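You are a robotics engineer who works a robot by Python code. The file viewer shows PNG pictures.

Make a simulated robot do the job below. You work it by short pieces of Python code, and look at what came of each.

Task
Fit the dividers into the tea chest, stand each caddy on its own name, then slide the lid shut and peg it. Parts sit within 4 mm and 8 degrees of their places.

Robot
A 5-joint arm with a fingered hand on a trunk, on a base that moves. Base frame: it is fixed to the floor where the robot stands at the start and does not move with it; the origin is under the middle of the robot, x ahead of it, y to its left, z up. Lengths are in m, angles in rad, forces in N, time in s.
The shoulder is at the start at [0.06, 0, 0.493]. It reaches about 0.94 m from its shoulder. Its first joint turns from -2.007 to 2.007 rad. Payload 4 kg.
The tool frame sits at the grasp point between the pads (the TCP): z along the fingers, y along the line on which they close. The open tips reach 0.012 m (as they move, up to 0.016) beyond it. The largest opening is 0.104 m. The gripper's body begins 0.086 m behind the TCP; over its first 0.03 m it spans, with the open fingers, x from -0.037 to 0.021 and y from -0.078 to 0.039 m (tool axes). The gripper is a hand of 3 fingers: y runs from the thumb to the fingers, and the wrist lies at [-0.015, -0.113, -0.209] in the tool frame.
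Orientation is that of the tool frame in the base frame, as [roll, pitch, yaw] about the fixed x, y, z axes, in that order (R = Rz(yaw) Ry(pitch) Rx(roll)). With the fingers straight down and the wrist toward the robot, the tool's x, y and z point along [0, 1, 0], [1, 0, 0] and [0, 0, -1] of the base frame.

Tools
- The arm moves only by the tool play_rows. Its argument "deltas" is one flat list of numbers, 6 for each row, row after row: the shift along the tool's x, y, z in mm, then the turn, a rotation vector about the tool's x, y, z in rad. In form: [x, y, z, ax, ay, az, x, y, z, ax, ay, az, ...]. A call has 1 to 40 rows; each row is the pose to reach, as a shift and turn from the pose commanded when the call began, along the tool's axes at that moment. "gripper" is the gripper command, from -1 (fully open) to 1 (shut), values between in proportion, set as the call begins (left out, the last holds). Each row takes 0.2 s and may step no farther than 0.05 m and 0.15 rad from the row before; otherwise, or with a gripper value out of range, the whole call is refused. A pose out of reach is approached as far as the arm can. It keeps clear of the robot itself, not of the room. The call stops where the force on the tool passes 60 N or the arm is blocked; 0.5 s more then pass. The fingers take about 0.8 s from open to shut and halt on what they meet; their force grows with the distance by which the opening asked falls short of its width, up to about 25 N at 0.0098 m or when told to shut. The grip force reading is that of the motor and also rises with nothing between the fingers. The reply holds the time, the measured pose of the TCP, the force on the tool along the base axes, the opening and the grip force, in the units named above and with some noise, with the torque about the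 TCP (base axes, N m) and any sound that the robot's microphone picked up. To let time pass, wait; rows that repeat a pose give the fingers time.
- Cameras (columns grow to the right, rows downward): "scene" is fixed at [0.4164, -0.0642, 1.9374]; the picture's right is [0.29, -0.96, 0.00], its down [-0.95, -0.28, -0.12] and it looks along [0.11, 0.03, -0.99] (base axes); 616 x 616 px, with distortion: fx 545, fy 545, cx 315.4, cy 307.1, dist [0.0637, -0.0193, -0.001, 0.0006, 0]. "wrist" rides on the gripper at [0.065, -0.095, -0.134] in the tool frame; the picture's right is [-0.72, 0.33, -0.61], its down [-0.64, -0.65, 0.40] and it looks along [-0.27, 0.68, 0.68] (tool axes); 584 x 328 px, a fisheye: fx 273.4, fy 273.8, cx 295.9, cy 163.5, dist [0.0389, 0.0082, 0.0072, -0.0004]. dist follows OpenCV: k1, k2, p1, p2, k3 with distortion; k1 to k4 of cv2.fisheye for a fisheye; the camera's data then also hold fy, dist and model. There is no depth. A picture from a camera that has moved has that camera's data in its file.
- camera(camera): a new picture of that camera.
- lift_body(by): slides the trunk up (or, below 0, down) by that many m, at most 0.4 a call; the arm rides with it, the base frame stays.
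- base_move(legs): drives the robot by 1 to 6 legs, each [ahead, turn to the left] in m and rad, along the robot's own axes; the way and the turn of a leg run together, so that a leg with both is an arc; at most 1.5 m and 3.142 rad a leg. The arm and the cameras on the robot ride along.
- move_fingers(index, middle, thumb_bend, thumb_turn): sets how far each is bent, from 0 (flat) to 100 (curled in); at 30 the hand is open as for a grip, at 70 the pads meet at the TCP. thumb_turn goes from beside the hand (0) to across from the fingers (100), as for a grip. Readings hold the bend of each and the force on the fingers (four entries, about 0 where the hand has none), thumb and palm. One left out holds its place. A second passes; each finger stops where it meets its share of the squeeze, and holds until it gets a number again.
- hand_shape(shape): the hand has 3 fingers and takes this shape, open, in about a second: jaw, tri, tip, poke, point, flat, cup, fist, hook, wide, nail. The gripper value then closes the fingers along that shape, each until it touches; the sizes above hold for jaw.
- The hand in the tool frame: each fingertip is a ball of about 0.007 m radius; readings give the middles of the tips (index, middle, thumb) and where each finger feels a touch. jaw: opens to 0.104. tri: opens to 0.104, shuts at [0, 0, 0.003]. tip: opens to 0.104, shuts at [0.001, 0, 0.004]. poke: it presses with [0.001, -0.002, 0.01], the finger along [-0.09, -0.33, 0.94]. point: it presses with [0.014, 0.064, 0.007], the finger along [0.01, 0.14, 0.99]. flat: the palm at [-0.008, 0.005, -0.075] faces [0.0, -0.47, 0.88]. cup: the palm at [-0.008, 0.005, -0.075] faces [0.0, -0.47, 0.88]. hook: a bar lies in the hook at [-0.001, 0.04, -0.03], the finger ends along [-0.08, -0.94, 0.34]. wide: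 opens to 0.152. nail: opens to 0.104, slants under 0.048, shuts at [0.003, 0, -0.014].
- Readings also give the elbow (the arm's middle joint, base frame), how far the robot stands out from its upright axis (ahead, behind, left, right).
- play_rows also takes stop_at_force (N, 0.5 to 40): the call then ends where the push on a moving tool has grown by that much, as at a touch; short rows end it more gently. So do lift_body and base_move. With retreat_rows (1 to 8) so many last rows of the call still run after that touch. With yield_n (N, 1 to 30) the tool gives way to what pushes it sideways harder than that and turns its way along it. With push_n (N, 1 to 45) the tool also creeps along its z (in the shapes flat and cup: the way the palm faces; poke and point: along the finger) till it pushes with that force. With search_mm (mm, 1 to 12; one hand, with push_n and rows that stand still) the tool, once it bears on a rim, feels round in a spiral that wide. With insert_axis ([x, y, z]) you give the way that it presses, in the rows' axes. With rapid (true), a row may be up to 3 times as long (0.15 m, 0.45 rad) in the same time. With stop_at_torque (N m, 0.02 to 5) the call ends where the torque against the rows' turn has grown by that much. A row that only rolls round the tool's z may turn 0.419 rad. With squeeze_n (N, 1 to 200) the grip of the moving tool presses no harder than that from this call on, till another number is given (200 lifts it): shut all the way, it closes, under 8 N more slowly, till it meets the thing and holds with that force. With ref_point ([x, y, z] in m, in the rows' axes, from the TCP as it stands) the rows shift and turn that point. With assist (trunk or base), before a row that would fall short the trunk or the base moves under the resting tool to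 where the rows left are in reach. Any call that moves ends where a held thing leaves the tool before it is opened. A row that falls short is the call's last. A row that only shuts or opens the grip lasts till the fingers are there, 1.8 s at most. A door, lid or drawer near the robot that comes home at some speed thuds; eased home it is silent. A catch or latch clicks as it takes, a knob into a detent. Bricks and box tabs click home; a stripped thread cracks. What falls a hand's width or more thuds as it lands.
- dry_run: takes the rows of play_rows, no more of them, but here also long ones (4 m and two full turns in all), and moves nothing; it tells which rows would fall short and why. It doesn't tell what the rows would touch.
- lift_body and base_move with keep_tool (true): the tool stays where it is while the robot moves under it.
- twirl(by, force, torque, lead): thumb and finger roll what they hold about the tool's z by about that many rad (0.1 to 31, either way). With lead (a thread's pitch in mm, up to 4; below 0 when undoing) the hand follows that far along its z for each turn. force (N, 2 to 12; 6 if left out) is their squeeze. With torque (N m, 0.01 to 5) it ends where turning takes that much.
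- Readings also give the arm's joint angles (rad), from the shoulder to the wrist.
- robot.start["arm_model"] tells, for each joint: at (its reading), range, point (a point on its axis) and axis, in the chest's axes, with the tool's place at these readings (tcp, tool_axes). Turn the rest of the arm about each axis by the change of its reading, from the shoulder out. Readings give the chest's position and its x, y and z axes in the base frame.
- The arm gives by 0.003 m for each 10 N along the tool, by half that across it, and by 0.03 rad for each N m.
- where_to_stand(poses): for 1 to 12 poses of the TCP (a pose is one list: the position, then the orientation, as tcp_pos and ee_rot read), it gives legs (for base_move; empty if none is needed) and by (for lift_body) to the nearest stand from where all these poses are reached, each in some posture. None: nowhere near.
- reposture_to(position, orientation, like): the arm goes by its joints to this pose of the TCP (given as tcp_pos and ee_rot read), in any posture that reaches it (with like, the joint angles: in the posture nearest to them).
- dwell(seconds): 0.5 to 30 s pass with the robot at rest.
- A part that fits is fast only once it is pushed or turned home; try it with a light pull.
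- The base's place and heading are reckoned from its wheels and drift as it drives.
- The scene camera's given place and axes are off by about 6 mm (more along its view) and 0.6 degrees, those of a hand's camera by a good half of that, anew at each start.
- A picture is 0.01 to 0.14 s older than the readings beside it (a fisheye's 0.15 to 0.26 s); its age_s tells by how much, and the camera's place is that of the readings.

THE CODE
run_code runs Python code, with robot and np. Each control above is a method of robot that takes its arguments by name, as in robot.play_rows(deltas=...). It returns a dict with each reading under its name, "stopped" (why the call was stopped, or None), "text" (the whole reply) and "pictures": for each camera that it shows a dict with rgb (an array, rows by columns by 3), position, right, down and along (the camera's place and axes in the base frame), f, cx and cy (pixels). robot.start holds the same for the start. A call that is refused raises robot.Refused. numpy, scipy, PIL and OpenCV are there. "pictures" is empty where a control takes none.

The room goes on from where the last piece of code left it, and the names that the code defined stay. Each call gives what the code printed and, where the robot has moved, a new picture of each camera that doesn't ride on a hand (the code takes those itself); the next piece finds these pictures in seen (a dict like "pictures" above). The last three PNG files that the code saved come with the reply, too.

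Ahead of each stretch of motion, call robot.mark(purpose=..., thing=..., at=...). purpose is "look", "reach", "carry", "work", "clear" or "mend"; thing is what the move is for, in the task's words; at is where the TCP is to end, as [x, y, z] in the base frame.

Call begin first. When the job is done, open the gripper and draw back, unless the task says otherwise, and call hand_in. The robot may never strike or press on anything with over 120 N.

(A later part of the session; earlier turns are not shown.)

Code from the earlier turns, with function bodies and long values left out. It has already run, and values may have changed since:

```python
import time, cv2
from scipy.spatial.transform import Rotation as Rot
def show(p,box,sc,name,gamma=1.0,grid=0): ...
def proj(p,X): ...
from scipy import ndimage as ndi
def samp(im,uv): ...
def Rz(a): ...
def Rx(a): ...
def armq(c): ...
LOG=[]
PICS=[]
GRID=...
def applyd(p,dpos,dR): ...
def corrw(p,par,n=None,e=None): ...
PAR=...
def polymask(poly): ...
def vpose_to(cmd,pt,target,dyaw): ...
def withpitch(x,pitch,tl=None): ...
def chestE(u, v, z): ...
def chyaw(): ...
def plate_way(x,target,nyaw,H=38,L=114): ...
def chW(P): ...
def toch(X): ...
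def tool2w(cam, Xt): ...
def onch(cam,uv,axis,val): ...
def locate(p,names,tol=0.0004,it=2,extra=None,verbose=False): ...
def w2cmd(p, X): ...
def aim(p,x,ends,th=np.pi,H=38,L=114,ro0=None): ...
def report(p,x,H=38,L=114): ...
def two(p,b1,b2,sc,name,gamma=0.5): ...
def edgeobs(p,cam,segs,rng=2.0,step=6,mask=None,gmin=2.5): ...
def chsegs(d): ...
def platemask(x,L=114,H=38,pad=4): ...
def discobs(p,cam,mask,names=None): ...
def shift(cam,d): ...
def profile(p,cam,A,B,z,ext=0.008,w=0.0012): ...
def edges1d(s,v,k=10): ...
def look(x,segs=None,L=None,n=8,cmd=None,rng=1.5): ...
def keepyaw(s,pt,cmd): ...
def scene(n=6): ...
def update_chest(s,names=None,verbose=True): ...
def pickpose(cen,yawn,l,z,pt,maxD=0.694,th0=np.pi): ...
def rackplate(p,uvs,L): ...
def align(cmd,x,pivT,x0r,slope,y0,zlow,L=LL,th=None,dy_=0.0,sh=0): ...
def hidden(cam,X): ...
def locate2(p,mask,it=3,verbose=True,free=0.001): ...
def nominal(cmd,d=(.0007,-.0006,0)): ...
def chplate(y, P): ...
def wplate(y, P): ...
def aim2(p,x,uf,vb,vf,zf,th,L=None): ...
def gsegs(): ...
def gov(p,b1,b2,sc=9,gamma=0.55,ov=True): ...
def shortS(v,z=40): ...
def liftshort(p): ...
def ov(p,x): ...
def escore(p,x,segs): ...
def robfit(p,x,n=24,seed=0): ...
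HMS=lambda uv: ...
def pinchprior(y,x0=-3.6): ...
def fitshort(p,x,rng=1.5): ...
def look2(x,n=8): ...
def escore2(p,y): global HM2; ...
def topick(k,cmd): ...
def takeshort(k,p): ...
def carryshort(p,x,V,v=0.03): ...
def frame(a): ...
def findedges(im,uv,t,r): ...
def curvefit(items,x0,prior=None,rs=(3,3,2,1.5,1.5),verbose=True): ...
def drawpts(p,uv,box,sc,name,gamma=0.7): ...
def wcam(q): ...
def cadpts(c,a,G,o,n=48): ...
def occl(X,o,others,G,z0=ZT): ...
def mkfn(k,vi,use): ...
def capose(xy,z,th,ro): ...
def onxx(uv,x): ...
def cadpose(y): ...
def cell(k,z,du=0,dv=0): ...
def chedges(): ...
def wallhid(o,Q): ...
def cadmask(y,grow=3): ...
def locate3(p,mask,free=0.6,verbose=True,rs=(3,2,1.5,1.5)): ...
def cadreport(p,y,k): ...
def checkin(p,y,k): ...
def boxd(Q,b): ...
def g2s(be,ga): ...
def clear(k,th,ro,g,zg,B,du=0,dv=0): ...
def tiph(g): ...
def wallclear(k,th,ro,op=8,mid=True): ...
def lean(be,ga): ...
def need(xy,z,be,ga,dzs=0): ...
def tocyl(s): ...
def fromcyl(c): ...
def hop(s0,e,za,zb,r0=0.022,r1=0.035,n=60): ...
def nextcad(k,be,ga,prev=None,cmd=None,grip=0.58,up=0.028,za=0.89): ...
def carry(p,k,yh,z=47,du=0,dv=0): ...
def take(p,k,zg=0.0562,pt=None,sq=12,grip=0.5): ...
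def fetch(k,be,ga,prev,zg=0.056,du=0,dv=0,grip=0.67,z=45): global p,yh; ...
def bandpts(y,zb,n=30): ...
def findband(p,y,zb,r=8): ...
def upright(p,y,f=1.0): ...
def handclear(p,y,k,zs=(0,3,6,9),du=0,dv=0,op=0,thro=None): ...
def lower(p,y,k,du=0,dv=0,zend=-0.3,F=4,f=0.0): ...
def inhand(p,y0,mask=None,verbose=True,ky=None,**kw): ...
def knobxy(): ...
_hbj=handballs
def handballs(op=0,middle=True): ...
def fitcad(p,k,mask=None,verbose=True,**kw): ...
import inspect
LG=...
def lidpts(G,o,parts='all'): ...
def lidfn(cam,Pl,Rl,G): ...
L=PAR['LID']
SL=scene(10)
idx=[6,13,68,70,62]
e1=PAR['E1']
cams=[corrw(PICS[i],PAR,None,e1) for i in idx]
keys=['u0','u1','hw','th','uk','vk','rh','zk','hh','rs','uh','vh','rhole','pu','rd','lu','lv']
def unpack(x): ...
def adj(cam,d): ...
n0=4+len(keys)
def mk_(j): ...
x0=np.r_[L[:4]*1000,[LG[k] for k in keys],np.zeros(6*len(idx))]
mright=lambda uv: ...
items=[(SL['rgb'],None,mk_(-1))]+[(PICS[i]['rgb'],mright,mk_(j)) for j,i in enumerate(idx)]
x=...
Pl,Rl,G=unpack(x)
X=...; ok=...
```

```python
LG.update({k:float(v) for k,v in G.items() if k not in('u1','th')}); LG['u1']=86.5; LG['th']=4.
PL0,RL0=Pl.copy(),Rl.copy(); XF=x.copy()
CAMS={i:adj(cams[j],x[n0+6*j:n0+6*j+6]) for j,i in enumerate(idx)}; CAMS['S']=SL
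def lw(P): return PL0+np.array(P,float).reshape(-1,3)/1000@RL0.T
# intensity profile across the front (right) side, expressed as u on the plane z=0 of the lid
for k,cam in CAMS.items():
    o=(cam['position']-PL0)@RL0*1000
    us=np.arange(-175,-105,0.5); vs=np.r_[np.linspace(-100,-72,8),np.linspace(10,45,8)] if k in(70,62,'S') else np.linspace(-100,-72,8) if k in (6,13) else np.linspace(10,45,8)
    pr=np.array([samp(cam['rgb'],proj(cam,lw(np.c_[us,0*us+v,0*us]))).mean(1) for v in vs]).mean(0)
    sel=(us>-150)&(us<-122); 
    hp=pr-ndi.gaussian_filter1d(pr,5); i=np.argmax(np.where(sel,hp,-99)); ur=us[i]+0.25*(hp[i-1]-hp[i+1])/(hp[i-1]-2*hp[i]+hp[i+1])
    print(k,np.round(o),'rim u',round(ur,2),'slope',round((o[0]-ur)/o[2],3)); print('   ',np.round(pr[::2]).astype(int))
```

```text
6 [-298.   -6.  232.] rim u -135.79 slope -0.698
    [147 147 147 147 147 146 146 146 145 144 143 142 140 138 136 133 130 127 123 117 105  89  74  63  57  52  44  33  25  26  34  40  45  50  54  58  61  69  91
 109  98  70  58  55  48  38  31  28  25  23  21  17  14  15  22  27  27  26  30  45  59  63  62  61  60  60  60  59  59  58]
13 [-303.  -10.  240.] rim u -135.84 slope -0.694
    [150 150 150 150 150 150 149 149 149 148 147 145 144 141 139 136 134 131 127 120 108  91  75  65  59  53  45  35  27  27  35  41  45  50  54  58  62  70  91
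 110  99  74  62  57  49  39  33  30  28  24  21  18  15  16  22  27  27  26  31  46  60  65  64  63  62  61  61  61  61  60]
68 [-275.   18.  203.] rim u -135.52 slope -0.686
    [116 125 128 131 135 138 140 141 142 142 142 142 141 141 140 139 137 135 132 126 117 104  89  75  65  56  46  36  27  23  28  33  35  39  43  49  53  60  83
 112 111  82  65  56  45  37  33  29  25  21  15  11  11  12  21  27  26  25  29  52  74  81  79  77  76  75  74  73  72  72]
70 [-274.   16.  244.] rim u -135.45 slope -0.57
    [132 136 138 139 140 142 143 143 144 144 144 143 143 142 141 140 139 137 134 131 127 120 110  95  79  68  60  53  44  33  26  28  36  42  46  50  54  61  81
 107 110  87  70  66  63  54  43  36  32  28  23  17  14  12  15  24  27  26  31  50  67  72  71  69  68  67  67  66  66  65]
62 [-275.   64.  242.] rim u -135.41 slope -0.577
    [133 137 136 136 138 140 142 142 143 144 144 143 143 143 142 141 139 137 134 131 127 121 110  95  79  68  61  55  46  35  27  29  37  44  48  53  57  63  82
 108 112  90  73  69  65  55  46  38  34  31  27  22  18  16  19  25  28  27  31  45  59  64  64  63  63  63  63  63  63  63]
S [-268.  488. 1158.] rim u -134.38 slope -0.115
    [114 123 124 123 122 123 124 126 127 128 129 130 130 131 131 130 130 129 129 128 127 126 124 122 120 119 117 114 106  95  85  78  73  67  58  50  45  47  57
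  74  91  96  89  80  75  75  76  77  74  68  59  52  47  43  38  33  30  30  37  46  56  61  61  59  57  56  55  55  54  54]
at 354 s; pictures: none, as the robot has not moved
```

```python
seen_=set(); rows=[]
for r in LOG:
    if 'bend' not in r or 'fingertips' not in r: continue
    b=tuple(r['bend']); key=(r.get('shape'),b)
    if key in seen_: continue
    seen_.add(key); rows.append((r.get('shape'),b,np.round(np.array(r['fingertips'])*1000,1).tolist(),r.get('finger forces'),None if not r.get('touch') else [None if t is None else np.round(np.array(t)*1000,1).tolist() for t in r['touch']],r.get('grip_width')))
for r in rows:
    if r[0]!='tip' or r[1][0]<55: print(*r)
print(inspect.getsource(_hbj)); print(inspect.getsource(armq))
```

```text
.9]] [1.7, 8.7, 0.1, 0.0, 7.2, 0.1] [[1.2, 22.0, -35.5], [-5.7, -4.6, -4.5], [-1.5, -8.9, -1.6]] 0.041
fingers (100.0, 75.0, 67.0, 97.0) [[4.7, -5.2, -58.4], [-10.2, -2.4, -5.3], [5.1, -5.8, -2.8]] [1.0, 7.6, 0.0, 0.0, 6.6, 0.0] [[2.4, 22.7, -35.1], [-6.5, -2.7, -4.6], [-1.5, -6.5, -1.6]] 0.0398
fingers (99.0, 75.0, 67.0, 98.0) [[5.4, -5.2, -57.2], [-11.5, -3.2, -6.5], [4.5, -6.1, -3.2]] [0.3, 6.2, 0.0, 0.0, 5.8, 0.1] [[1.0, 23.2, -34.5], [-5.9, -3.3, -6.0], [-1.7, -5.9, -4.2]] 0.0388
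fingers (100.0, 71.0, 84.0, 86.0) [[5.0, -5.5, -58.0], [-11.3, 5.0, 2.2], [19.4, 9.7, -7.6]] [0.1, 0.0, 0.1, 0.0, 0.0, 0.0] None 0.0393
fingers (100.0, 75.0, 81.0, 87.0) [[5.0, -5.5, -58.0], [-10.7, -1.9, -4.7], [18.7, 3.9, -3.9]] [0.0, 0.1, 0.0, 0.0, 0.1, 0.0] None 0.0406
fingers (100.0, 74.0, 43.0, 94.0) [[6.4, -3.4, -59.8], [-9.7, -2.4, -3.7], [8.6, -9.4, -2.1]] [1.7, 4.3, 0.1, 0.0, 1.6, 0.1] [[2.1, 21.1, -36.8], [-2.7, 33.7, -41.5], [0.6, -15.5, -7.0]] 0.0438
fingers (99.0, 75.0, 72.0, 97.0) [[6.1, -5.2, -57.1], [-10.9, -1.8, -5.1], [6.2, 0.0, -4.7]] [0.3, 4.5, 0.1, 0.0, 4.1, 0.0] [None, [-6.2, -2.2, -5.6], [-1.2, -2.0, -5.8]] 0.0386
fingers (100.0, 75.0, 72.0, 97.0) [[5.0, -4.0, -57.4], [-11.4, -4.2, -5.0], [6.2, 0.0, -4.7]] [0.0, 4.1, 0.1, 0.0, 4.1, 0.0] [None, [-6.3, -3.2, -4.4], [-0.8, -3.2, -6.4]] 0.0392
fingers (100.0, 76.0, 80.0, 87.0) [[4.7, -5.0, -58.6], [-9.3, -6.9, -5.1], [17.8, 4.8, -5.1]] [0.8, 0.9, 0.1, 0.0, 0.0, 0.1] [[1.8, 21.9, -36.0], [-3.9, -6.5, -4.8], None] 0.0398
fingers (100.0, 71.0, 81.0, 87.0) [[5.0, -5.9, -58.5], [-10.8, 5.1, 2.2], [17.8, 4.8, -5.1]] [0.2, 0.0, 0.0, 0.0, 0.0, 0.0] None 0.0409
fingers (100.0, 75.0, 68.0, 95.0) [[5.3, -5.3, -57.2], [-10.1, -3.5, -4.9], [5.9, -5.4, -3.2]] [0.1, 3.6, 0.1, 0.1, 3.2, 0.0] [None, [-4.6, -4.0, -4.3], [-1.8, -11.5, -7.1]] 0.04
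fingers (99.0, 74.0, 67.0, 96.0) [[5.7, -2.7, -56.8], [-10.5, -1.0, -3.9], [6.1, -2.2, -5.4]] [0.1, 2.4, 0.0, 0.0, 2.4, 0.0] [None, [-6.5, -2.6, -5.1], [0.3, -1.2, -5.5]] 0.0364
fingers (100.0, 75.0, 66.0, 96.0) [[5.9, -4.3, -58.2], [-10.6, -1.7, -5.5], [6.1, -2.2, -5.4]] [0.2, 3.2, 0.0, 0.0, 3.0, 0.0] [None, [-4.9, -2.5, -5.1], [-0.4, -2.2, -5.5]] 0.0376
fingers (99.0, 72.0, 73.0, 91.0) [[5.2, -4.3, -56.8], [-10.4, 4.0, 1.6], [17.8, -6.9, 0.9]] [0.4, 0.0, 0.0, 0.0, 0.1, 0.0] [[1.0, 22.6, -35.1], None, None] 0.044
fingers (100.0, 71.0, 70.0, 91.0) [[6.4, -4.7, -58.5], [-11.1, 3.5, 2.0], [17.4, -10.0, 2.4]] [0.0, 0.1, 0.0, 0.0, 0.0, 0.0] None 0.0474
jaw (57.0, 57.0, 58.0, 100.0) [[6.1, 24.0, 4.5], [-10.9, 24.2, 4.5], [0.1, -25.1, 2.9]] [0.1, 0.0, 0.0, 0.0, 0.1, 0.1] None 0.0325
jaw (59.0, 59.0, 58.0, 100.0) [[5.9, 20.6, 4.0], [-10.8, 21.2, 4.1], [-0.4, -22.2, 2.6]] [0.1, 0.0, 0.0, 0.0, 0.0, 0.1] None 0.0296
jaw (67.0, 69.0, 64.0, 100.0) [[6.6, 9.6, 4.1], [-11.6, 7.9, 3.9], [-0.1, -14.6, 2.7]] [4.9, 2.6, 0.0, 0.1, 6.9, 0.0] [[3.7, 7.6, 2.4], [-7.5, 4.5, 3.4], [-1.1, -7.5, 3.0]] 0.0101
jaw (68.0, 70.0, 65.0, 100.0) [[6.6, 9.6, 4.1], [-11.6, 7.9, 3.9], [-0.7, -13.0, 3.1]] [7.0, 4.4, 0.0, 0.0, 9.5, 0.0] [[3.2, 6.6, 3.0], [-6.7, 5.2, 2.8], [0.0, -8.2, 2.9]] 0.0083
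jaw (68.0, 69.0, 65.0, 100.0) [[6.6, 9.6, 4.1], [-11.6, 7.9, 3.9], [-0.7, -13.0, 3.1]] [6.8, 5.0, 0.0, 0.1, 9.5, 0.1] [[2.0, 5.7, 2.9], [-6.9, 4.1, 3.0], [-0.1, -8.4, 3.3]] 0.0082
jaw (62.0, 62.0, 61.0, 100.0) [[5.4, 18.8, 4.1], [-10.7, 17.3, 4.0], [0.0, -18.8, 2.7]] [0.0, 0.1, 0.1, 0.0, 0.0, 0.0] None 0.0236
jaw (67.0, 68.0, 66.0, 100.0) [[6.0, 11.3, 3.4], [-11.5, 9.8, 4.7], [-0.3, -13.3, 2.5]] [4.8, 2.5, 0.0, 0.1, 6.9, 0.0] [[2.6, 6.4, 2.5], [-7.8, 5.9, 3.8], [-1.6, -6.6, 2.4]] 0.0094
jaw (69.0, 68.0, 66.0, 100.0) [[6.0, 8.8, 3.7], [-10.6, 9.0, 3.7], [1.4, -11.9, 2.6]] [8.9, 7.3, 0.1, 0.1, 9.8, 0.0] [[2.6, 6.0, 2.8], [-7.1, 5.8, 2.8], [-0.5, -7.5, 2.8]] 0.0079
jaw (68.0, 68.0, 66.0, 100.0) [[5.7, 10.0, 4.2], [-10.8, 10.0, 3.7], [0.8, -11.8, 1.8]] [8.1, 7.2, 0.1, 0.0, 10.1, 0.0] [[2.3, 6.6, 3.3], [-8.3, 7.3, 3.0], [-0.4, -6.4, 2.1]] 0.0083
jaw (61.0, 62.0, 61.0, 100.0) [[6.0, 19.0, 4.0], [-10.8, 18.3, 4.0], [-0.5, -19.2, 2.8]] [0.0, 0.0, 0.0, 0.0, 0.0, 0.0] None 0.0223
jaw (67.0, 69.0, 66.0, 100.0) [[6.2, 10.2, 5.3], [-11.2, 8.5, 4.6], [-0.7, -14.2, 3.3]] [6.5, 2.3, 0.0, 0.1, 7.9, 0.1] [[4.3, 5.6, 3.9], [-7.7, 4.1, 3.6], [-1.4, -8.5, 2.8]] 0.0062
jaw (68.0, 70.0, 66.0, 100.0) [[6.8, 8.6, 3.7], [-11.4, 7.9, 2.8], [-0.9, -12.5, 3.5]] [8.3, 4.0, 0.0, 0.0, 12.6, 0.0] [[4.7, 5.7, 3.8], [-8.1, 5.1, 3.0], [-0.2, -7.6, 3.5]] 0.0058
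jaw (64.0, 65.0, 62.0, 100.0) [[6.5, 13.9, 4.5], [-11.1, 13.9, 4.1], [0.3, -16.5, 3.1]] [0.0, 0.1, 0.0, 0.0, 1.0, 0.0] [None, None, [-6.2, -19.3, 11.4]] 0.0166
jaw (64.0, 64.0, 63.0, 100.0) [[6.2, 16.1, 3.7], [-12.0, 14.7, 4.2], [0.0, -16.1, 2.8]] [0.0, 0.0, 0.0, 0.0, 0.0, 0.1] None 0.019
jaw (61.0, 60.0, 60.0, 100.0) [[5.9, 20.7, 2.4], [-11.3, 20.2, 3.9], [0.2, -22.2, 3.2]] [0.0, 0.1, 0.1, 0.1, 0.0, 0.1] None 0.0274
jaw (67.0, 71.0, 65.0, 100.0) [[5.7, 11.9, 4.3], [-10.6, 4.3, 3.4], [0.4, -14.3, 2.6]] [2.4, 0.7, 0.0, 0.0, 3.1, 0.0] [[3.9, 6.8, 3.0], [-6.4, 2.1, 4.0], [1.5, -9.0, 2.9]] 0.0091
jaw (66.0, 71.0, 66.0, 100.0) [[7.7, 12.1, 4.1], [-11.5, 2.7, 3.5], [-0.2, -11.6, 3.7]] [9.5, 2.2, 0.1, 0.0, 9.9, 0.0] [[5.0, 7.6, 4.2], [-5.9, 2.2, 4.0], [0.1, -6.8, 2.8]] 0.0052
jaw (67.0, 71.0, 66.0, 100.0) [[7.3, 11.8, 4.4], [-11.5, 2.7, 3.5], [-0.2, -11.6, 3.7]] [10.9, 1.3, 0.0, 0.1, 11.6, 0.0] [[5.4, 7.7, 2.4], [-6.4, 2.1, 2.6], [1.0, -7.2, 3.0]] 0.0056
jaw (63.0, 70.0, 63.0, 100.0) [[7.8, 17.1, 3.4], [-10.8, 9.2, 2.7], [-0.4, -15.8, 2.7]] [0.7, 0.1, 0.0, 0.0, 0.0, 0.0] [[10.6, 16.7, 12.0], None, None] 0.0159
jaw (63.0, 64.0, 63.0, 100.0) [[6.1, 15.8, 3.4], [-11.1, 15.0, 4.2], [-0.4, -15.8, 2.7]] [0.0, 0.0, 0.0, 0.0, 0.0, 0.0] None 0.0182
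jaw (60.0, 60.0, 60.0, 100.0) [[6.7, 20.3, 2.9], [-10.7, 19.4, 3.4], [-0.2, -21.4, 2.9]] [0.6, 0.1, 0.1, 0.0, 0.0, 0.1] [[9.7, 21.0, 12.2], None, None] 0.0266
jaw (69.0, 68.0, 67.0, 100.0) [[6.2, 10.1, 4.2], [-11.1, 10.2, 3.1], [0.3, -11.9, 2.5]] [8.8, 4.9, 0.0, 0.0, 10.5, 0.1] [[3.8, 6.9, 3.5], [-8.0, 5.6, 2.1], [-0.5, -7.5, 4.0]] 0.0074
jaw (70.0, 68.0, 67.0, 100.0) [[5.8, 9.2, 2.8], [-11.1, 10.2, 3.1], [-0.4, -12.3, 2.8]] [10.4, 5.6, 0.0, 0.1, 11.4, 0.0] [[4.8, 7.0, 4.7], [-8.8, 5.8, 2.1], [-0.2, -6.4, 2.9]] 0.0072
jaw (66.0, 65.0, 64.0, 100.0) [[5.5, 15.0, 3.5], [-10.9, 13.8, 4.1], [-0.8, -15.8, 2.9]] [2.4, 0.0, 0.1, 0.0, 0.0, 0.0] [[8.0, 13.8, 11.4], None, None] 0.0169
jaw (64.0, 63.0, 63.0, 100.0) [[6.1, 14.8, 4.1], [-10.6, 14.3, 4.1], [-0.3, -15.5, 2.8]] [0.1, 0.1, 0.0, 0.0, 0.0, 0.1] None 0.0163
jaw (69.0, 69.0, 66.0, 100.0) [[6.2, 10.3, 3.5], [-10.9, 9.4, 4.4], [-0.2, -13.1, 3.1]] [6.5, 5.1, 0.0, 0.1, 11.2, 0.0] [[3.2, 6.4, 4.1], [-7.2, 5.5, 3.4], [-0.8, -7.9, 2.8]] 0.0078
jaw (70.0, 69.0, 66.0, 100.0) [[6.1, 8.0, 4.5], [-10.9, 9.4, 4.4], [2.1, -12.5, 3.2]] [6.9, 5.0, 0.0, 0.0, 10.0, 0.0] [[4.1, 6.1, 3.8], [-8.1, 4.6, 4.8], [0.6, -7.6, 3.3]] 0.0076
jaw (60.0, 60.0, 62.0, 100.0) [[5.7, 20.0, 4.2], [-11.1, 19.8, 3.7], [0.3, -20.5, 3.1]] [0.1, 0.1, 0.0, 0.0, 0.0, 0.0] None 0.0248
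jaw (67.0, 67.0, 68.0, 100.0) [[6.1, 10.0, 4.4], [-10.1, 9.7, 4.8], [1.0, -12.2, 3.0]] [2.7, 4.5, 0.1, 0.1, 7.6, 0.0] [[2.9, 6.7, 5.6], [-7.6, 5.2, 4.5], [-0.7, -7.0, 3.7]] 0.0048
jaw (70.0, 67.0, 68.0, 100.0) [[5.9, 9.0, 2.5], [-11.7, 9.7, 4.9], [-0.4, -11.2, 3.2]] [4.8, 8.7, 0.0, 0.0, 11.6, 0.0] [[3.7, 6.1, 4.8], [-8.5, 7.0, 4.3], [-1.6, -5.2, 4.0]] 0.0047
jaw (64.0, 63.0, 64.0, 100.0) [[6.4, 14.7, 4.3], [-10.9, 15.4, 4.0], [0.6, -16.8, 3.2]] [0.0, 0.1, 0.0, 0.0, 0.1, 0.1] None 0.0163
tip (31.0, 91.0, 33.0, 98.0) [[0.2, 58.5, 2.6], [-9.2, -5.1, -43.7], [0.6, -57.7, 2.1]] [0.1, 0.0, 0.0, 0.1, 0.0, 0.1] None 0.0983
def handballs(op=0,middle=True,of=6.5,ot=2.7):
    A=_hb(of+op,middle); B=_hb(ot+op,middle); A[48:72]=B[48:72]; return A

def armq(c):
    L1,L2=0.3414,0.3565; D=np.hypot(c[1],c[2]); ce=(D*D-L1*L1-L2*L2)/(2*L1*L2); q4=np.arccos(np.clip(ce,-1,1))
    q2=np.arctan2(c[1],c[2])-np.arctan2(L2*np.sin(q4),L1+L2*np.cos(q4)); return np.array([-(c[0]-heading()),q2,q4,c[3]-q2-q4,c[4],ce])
at 354 s; pictures: none, as the robot has not moved
```

```python
from collections import defaultdict
D_=[defaultdict(list) for _ in range(3)]; TP=[[],[],[]]
for r in LOG:
    if 'bend' not in r or 'fingertips' not in r or r.get('shape')=='tip': continue
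    b=r['bend']; ff=r.get('finger forces') or [0]*6; t=np.array(r['fingertips'])*1000
    for k,fi in((0,0),(1,1),(2,4)):
        if ff[fi]<0.3 and (k<2 or b[3]>=99): D_[k][int(b[k])].append(t[k])
for k in range(3):
    print(['index','middle','thumb'][k],[(b,np.round(np.mean(v,0)).astype(int).tolist()) for b,v in sorted(D_[k].items())])
print([ (r['shape'],r['bend'],r['finger forces'],r['finger_force']) for r in LOG if r.get('finger_force',0)>14][:20])
print(LOG[3]['text'])
for n,i in enumerate([0,3]): show(PICS[i],(0,0,584,328),2.5,'k%d.png'%n,gamma=0.7); print(PICS[i]['bend'])
```

```text
index [(57, [6, 24, 4]), (59, [6, 21, 4]), (60, [6, 20, 4]), (61, [6, 19, 4]), (62, [5, 19, 4]), (63, [6, 16, 3]), (64, [6, 15, 4]), (68, [6, 10, 4]), (72, [6, 2, 2]), (74, [6, -3, -3]), (75, [7, -5, -2]), (82, [4, -16, -19]), (92, [4, -16, -44]), (99, [5, -5, -56]), (100, [5, -5, -58])]
middle [(57, [-11, 24, 4]), (59, [-11, 21, 4]), (60, [-11, 20, 4]), (62, [-11, 18, 4]), (63, [-11, 15, 4]), (64, [-11, 15, 4]), (65, [-11, 14, 4]), (70, [-11, 8, 3]), (71, [-11, 5, 2]), (72, [-10, 4, 2]), (75, [-11, -2, -5]), (76, [-10, -4, -8]), (84, [-10, -16, -25]), (86, [-8, -8, -32]), (90, [-9, -15, -38]), (99, [-9, -8, -57]), (100, [-9, -8, -57])]
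thumb [(58, [0, -24, 3]), (60, [0, -22, 3]), (61, [0, -19, 3]), (62, [0, -20, 3]), (63, [0, -16, 3]), (64, [0, -16, 3])]
[('fingers', [74.0, 100.0, 80.0, 93.0], [20.0, 0.0, 0.1, 0.1, 19.9, 0.1], 19.7), ('fingers', [73.0, 100.0, 85.0, 93.0], [15.7, 0.1, 0.0, 0.0, 15.7, 0.1], 15.6), ('fingers', [75.0, 100.0, 75.0, 91.0], [15.0, 0.0, 0.1, 0.1, 15.0, 0.0], 15.1), ('fingers', [78.0, 100.0, 83.0, 94.0], [14.0, 0.0, 0.0, 0.1, 14.5, 0.1], 15.0), ('fingers', [100.0, 75.0, 77.0, 97.0], [6.1, 14.4, 0.0, 0.0, 8.6, 0.1], 14.8)]
clock: 13.5
tcp_pos: [0.6518, 0.031, 1.0795]
ee_rot: [2.917, 0.001, 1.604]
wrist_force: [0.1, 0.3, 0.0]
torque: [-0.01, 0.0, 0.03]
grip_width: 0.0153
finger_force: 0.0
shape: jaw
bend: [64.0, 64.0, 64.0, 100.0]
finger forces: [0.1, 0.0, 0.0, 0.0, 0.1, 0.1]
fingertips: [[0.0067, 0.0159, 0.0041], [-0.011, 0.0154, 0.0044], [-0.0004, -0.0162, 0.0033]]
joint angles: [-0.033, -0.201, 0.0, 2.232, 0.0, 0.241, 0.0]
elbow: [0.1622, 0.0015, 1.3818]
trunk travel left (down, up): [-0.557, 0.433]
robot x, y, heading: [0.1301, 0.0016, 0.001]
stands out: [0.567, 0.286, 0.326, 0.326]
chest position: [0.1322, 0.0008, 1.0409]
chest axes: [[1.0, 0.0002, -0.0001], [-0.0002, 1.0, -0.0001], [0.0001, 0.0001, 1.0]]
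[64.0, 64.0, 64.0, 100.0]
[64.0, 64.0, 64.0, 100.0]
at 354 s; pictures: k0.png, k1.png
```

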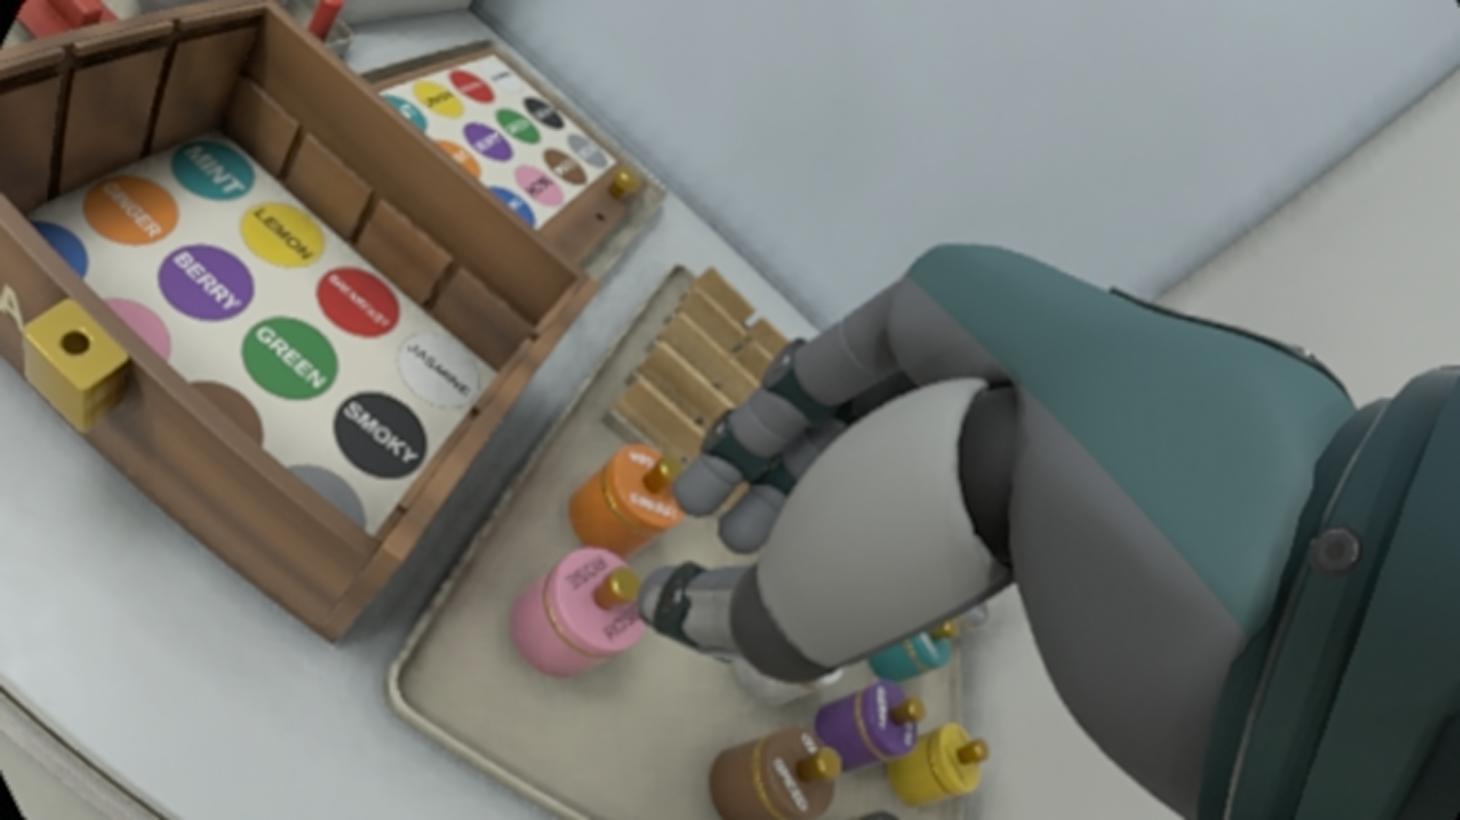

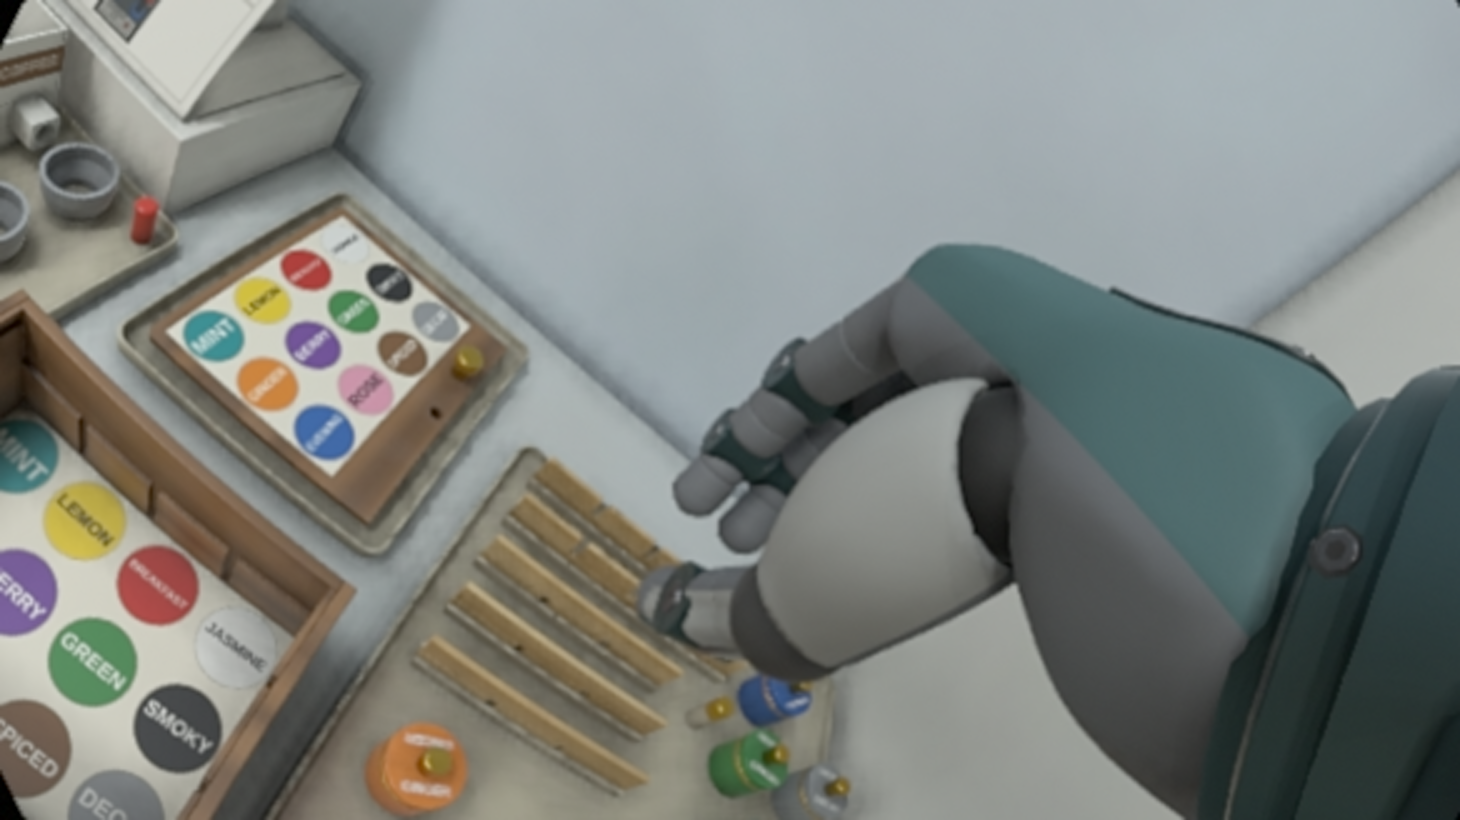

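```python
for name,P_ in (('left',(-85,113,75)),('right',(-85,-113,75))):
    X=chW([P_])[0]; L_=[]
    for i,q in enumerate(PICS):
        cam=q.get('cam',q); uv=proj(cam,X)[0]; d=np.linalg.norm(cam['position']-X)
        if 15<uv[0]<300 and 12<uv[1]<316 and (X-cam['position'])@cam['along']>0: L_.append((round(d,3),i,np.round(uv).tolist(),np.round(toch(cam['position'])[0]).tolist()))
    print(name); [print('  ',l) for l in sorted(L_)[:22]]
```

```text
left
   (np.float64(0.122), 87, [136.0, 254.0], [-108.0, 90.0, 192.0])
   (np.float64(0.142), 79, [91.0, 127.0], [-110.0, 46.0, 197.0])
   (np.float64(0.148), 99, [223.0, 197.0], [-146.0, 94.0, 209.0])
   (np.float64(0.157), 91, [186.0, 94.0], [-149.0, 46.0, 201.0])
   (np.float64(0.158), 57, [142.0, 268.0], [-20.0, 110.0, 219.0])
   (np.float64(0.159), 58, [142.0, 271.0], [-12.0, 114.0, 216.0])
   (np.float64(0.159), 59, [142.0, 271.0], [-12.0, 114.0, 216.0])
   (np.float64(0.163), 108, [29.0, 57.0], [-108.0, 1.0, 191.0])
   (np.float64(0.164), 65, [47.0, 204.0], [-7.0, 61.0, 210.0])
   (np.float64(0.165), 66, [47.0, 204.0], [-7.0, 61.0, 210.0])
   (np.float64(0.165), 67, [47.0, 204.0], [-7.0, 61.0, 210.0])
   (np.float64(0.17), 86, [130.0, 271.0], [-108.0, 87.0, 242.0])
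   (np.float64(0.171), 56, [146.0, 260.0], [-20.0, 109.0, 233.0])
   (np.float64(0.178), 95, [131.0, 34.0], [-140.0, 6.0, 206.0])
   (np.float64(0.18), 78, [88.0, 166.0], [-108.0, 46.0, 240.0])
   (np.float64(0.181), 64, [63.0, 198.0], [-6.0, 60.0, 228.0])
   (np.float64(0.187), 98, [199.0, 223.0], [-133.0, 96.0, 255.0])
   (np.float64(0.193), 55, [152.0, 248.0], [-19.0, 110.0, 256.0])
   (np.float64(0.196), 107, [35.0, 107.0], [-108.0, 0.0, 233.0])
   (np.float64(0.198), 90, [168.0, 132.0], [-150.0, 46.0, 250.0])
   (np.float64(0.208), 54, [158.0, 234.0], [-9.0, 116.0, 269.0])
   (np.float64(0.211), 94, [126.0, 77.0], [-146.0, 4.0, 246.0])
right
   (np.float64(0.126), 89, [94.0, 196.0], [-104.0, -137.0, 197.0])
   (np.float64(0.152), 88, [101.0, 207.0], [-105.0, -136.0, 224.0])
   (np.float64(0.157), 103, [281.0, 287.0], [-172.0, -50.0, 189.0])
   (np.float64(0.194), 102, [233.0, 282.0], [-170.0, -47.0, 236.0])
   (np.float64(0.233), 0, [163.0, 208.0], [-212.0, -106.0, 270.0])
   (np.float64(0.24), 71, [276.0, 305.0], [-4.0, -0.0, 271.0])
   (np.float64(0.367), 1, [124.0, 260.0], [-212.0, -106.0, 420.0])
at 354 s; pictures: none, as the robot has not moved
```

```python
show(PICS[99],(150,130,310,270),7,'k0.png',gamma=0.6,grid=10)
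show(PICS[87],(70,180,230,320),7,'k1.png',gamma=0.6,grid=10)
show(PICS[89],(30,120,190,260),7,'k2.png',gamma=0.6,grid=10)
```

```text
at 354 s; pictures: k0.png, k1.png, k2.png
```

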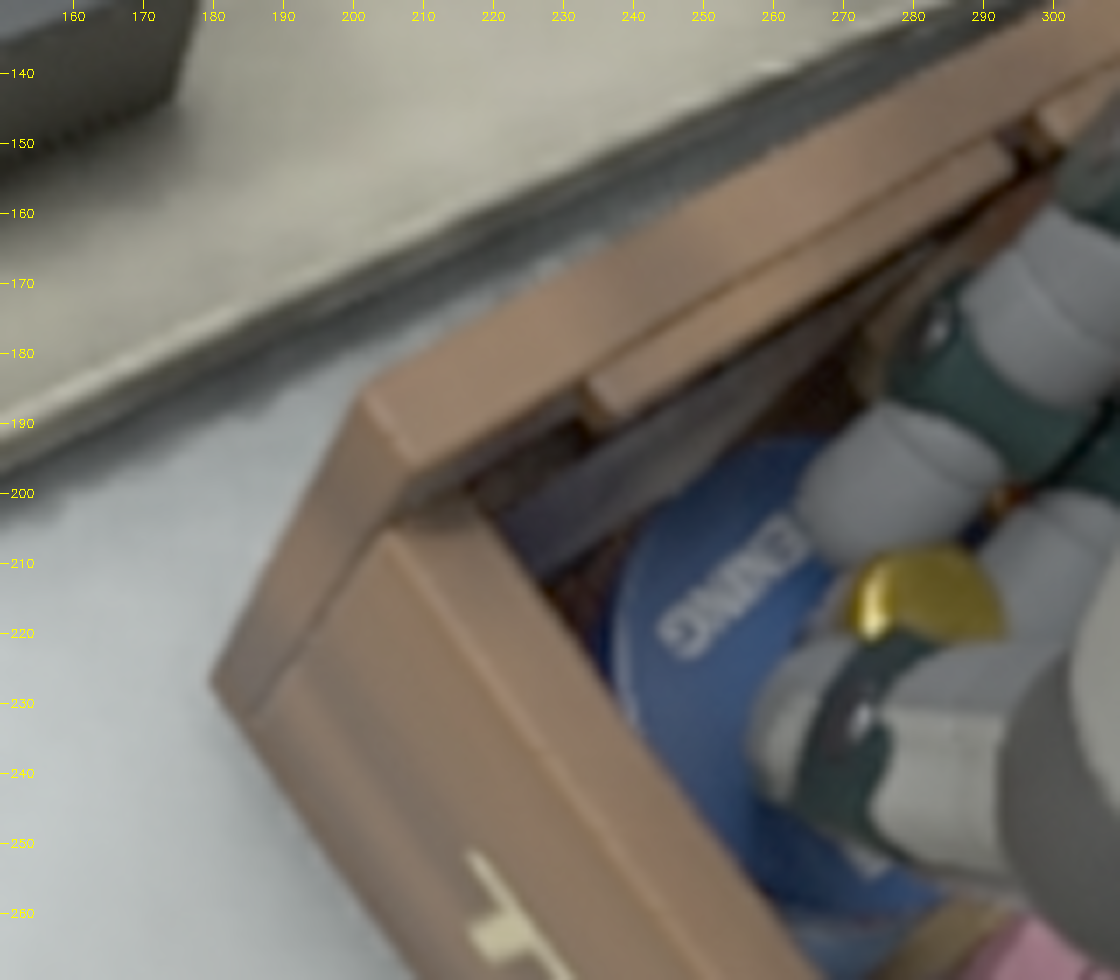

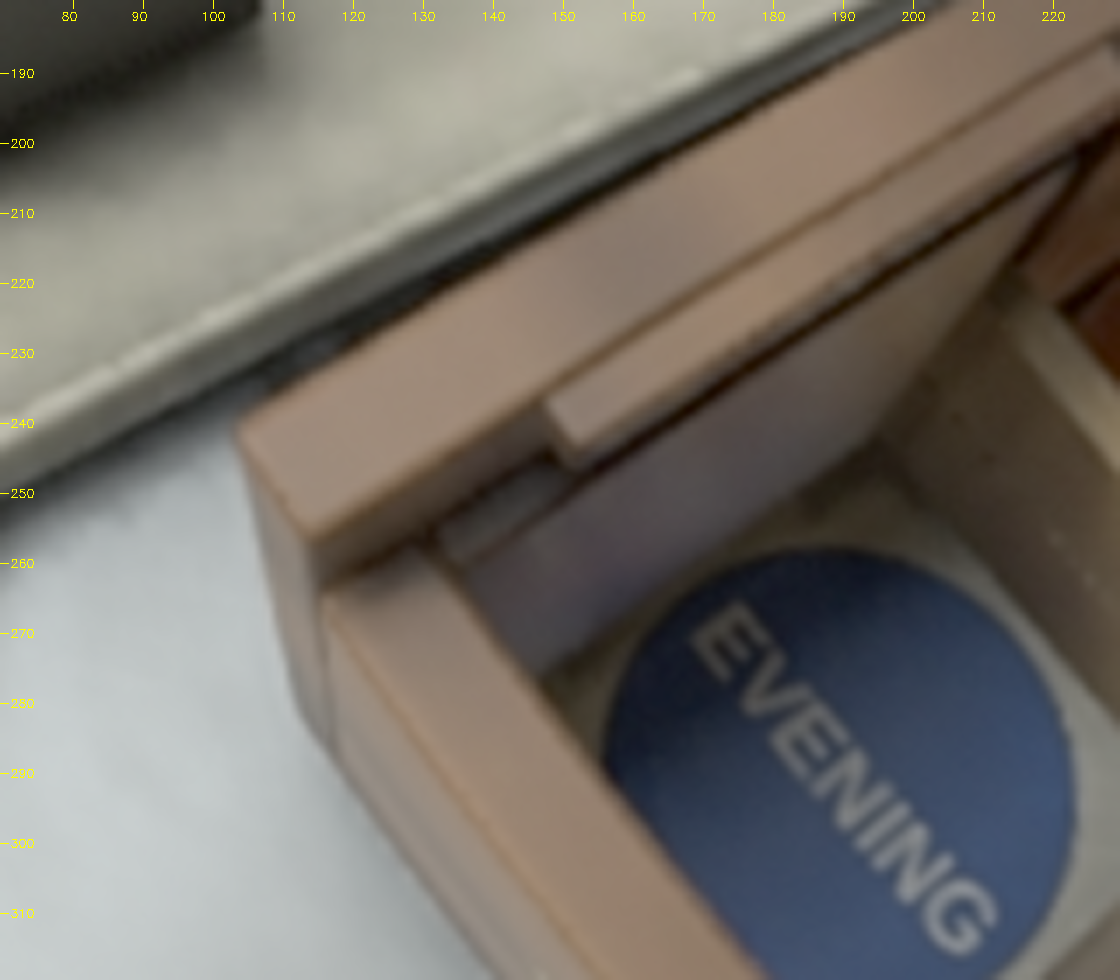

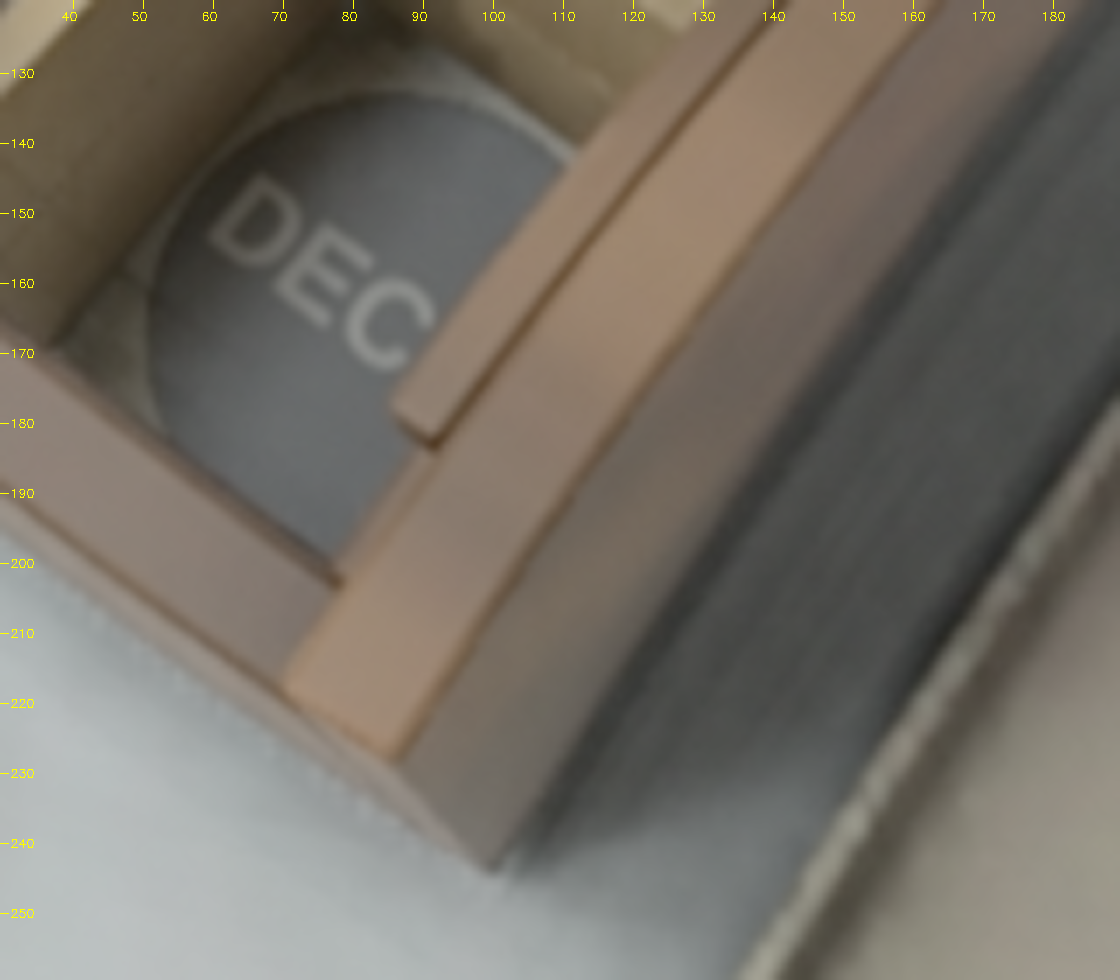

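```python
from PIL import Image, ImageDraw
def rect(cam,toW,ur,vr,z=0,sc=6,gamma=0.8,grid=10,name=None,lines=()):
    "top view: u up, v to the left"
    us=np.arange(ur[1],ur[0],-1/sc); vs=np.arange(vr[1],vr[0],-1/sc); U,V=np.meshgrid(us,vs,indexing='ij')
    uv=proj(cam,toW(np.c_[U.ravel(),V.ravel(),np.full(U.size,z)])).astype(np.float32).reshape(*U.shape,2)
    im=cv2.remap(cam['rgb'].astype(np.float32),uv[...,0],uv[...,1],cv2.INTER_CUBIC); im=Image.fromarray((255*np.clip(im/255,0,1)**gamma).astype(np.uint8)); d=ImageDraw.Draw(im)
    for u in np.arange(np.ceil(ur[0]/grid)*grid,ur[1],grid): y=(ur[1]-u)*sc; d.line([0,y,8,y],fill='yellow'); d.text((10,y-5),'%d'%u,fill='yellow')
    for v in np.arange(np.ceil(vr[0]/grid)*grid,vr[1],grid): x=(vr[1]-v)*sc; d.line([x,0,x,8],fill='yellow'); d.text((x-8,10),'%d'%v,fill='yellow')
    for u,v in lines: x=(vr[1]-v)*sc; y=(ur[1]-u)*sc; d.ellipse([x-1,y-1,x+1,y+1],fill='red')
    if name: im.save(name)
    return im
SL=scene(30); CAMS['S']=SL
ol=[(u,s*114.4) for u in range(-116,87,6) for s in(1,-1)]+[(86.5,v) for v in range(-114,115,6)]
rect(SL,lw,(-145,115),(-145,145),sc=4,name='s1.png',lines=ol)
X=lw([(86,114,0),(86,-114,0)])
for i,q in enumerate(PICS):
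    cam=q.get('cam',q); uv=proj(cam,X); d=np.linalg.norm(cam['position']-X,axis=1)
    if (uv[0,0]>8)&(uv[0,1]>8)&(uv[0,1]<320)&(uv[0,0]<400)&(d[0]<0.45): print(i,np.round(uv).tolist(),np.round(d,2),np.round(cam['position'],2))
```

```text
20 [[99.0, 160.0], [-28.0, 38.0]] [0.3  0.42] [0.69 0.23 1.05]
21 [[90.0, 156.0], [-42.0, 27.0]] [0.29 0.41] [0.69 0.23 1.04]
22 [[85.0, 159.0], [-52.0, 28.0]] [0.28 0.41] [0.69 0.23 1.04]
23 [[85.0, 159.0], [-52.0, 28.0]] [0.28 0.41] [0.69 0.23 1.03]
24 [[85.0, 163.0], [-53.0, 36.0]] [0.28 0.41] [0.69 0.23 1.04]
25 [[85.0, 163.0], [-56.0, 36.0]] [0.28 0.41] [0.69 0.23 1.03]
26 [[87.0, 161.0], [-52.0, 34.0]] [0.28 0.41] [0.69 0.23 1.04]
27 [[87.0, 160.0], [-50.0, 30.0]] [0.28 0.41] [0.69 0.23 1.04]
28 [[74.0, 162.0], [-70.0, 21.0]] [0.26 0.39] [0.69 0.23 1.01]
29 [[41.0, 169.0], [-118.0, 2.0]] [0.21 0.36] [0.69 0.23 0.96]
30 [[79.0, 154.0], [-78.0, 5.0]] [0.23 0.37] [0.7  0.25 0.99]
43 [[47.0, 124.0], [-67.0, 6.0]] [0.31 0.46] [0.63 0.22 1.04]
44 [[43.0, 125.0], [-74.0, 6.0]] [0.3  0.45] [0.64 0.22 1.03]
45 [[27.0, 122.0], [-93.0, -7.0]] [0.28 0.44] [0.64 0.22 1.01]
48 [[16.0, 122.0], [-109.0, -17.0]] [0.25 0.42] [0.64 0.23 0.98]
54 [[340.0, 26.0], [418.0, -61.0]] [0.32 0.49] [0.58 0.33 1.04]
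55 [[336.0, 32.0], [407.0, -53.0]] [0.31 0.49] [0.57 0.32 1.03]
56 [[343.0, 20.0], [412.0, -65.0]] [0.3  0.48] [0.57 0.32 1.  ]
57 [[351.0, 16.0], [420.0, -67.0]] [0.29 0.47] [0.57 0.32 0.99]
78 [[300.0, 134.0], [367.0, 108.0]] [0.37 0.56] [0.49 0.25 1.01]
79 [[322.0, 118.0], [384.0, 96.0]] [0.34 0.55] [0.49 0.25 0.97]
82 [[215.0, 59.0], [291.0, 37.0]] [0.39 0.57] [0.5  0.16 1.01]
83 [[231.0, 30.0], [304.0, 19.0]] [0.36 0.56] [0.49 0.16 0.96]
84 [[29.0, 35.0], [130.0, -23.0]] [0.38 0.54] [0.57 0.07 0.99]
85 [[26.0, 11.0], [133.0, -39.0]] [0.37 0.53] [0.57 0.07 0.96]
86 [[316.0, 171.0], [372.0, 125.0]] [0.37 0.56] [0.49 0.29 1.01]
87 [[341.0, 155.0], [390.0, 113.0]] [0.34 0.54] [0.48 0.29 0.96]
90 [[336.0, 121.0], [396.0, 101.0]] [0.41 0.6 ] [0.45 0.25 1.02]
91 [[360.0, 106.0], [415.0, 90.0]] [0.38 0.59] [0.45 0.25 0.97]
94 [[306.0, 74.0], [370.0, 56.0]] [0.41 0.6 ] [0.45 0.2  1.02]
95 [[330.0, 47.0], [392.0, 33.0]] [0.38 0.58] [0.46 0.21 0.98]
98 [[354.0, 138.0], [406.0, 95.0]] [0.39 0.59] [0.46 0.3  1.03]
99 [[374.0, 131.0], [421.0, 96.0]] [0.38 0.58] [0.45 0.29 0.98]
102 [[314.0, 67.0], [376.0, 80.0]] [0.44 0.63] [0.43 0.15 1.01]
103 [[330.0, 51.0], [386.0, 67.0]] [0.42 0.62] [0.43 0.15 0.96]
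107 [[259.0, 92.0], [330.0, 70.0]] [0.37 0.56] [0.49 0.2  1.  ]
108 [[278.0, 73.0], [345.0, 58.0]] [0.35 0.55] [0.49 0.2  0.96]
111 [[261.0, 161.0], [339.0, 144.0]] [0.33 0.52] [0.52 0.25 0.99]
112 [[286.0, 144.0], [358.0, 133.0]] [0.3  0.51] [0.52 0.25 0.95]
115 [[237.0, 108.0], [319.0, 104.0]] [0.34 0.53] [0.52 0.2  0.99]
116 [[261.0, 89.0], [337.0, 93.0]] [0.31 0.51] [0.53 0.2  0.94]
119 [[214.0, 66.0], [299.0, 70.0]] [0.35 0.54] [0.53 0.16 0.99]
120 [[233.0, 39.0], [314.0, 54.0]] [0.33 0.52] [0.53 0.16 0.94]
123 [[284.0, 199.0], [354.0, 158.0]] [0.32 0.52] [0.53 0.29 0.99]
124 [[311.0, 188.0], [374.0, 151.0]] [0.3 0.5] [0.52 0.29 0.95]
at 354 s; pictures: s1.png
```

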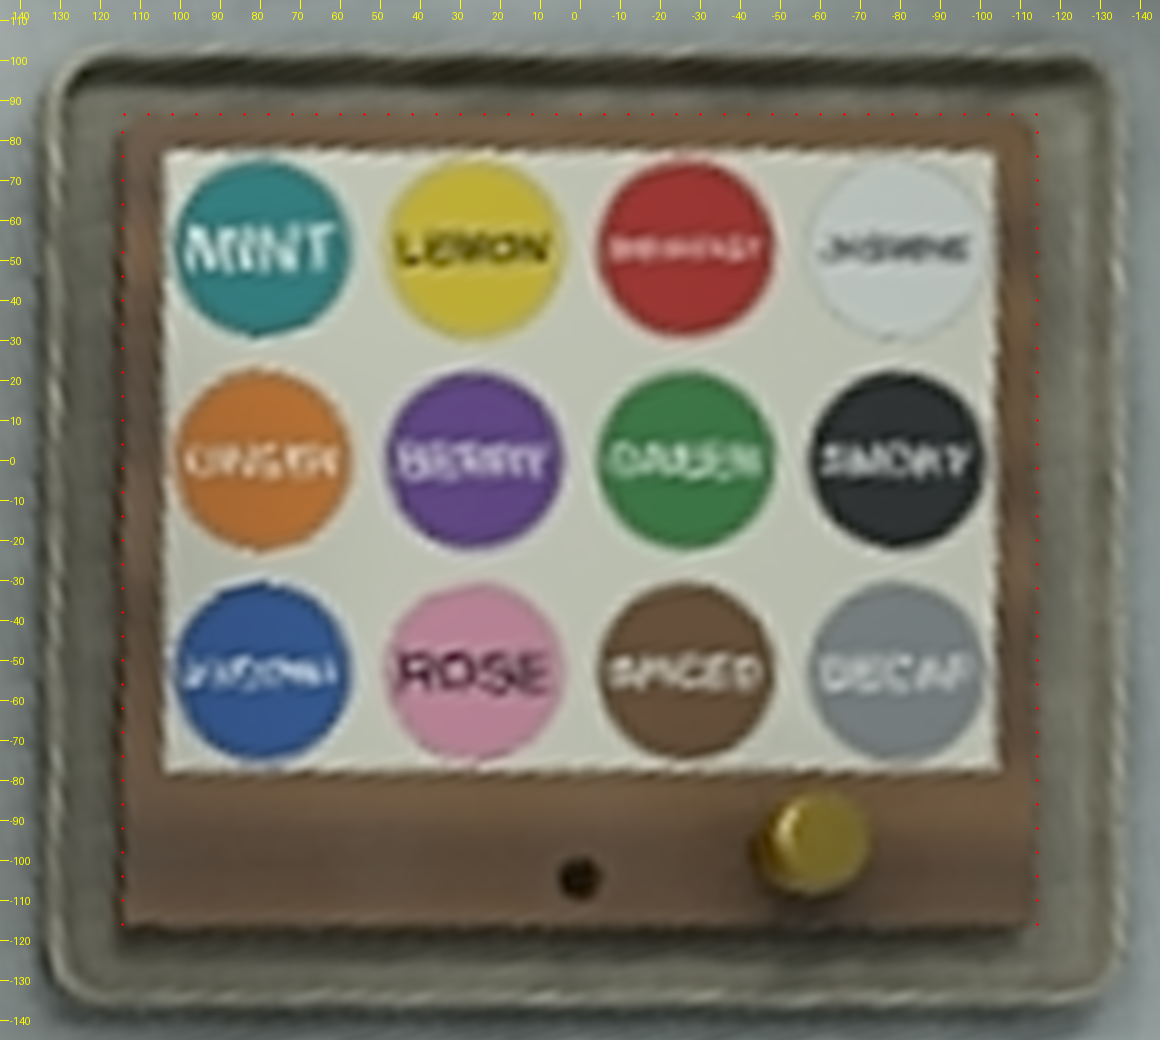

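```python
def fitlid(p,cam,Pl,Rl,mask=None,dof=6,sig=None,rs=(3,2,1.5,1.5),kinds=(4,5,6),verbose=True):
    "lid pose for a fixed camera"
    pose=lambda d:(Pl+d[:3]/1000,Rot.from_rotvec(d[3:]/1000).as_matrix()@Rl)
    def fn(d):
        X,T,K,ok=lidfn(cam,*pose(d),LG); return cam,X,T,ok&np.isin(K,kinds)&((X-cam['position'])@cam['along']>0.02)
    sig=np.array([10,10,10,50,50,50.]) if sig is None else np.array(sig)
    d=curvefit([(p['rgb'],mask,fn)],np.zeros(6),prior=lambda d:0.6*d/sig,rs=rs,verbose=verbose)
    if verbose: print('lid d',np.round(d[:3],1),np.round(np.degrees(d[3:]/1000),2))
    return pose(d)
ims=[]
for i in (29,28,30):
    q=PICS[i]; cam=corrw(q,PAR,None,PAR['E1']); cam['rgb']=q['rgb']
    P_,R_=fitlid(q,cam,PL0,RL0,mask=lambda uv:(uv[:,0]>150)|(uv[:,0]<8))
    ims.append(rect(cam,lambda P:P_+P/1000@R_.T,(50,100),(70,130),sc=9,lines=ol,gamma=0.7)); print(np.round((cam['position']-P_)@R_*1000))
ims.append(rect(SL,lw,(50,100),(-130,-70),sc=9,lines=ol,gamma=0.7))
W_=Image.new('RGB',(1080,900)); [W_.paste(m,(540*(k%2),450*(k//2))) for k,m in enumerate(ims)]; W_.save('k0.png')
show(PICS[29],(0,60,200,230),6,'k1.png',gamma=0.7)
```

```text
curvefit n [56] med 0.07
lid d [ 0.6 -1.8 -2.3] [-0.38  0.29 -0.27]
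[  4. 194. 177.]
curvefit n [95] med 0.07
lid d [ 1.1  0.4 -0.2] [-0.09 -0.13 -0.16]
[  4. 193. 232.]
curvefit n [69] med 0.06
lid d [ 0.7 -2.6 -0.1] [-0.4  -0.01 -0.3 ]
[ 21. 193. 205.]
at 354 s; pictures: k0.png, k1.png
```

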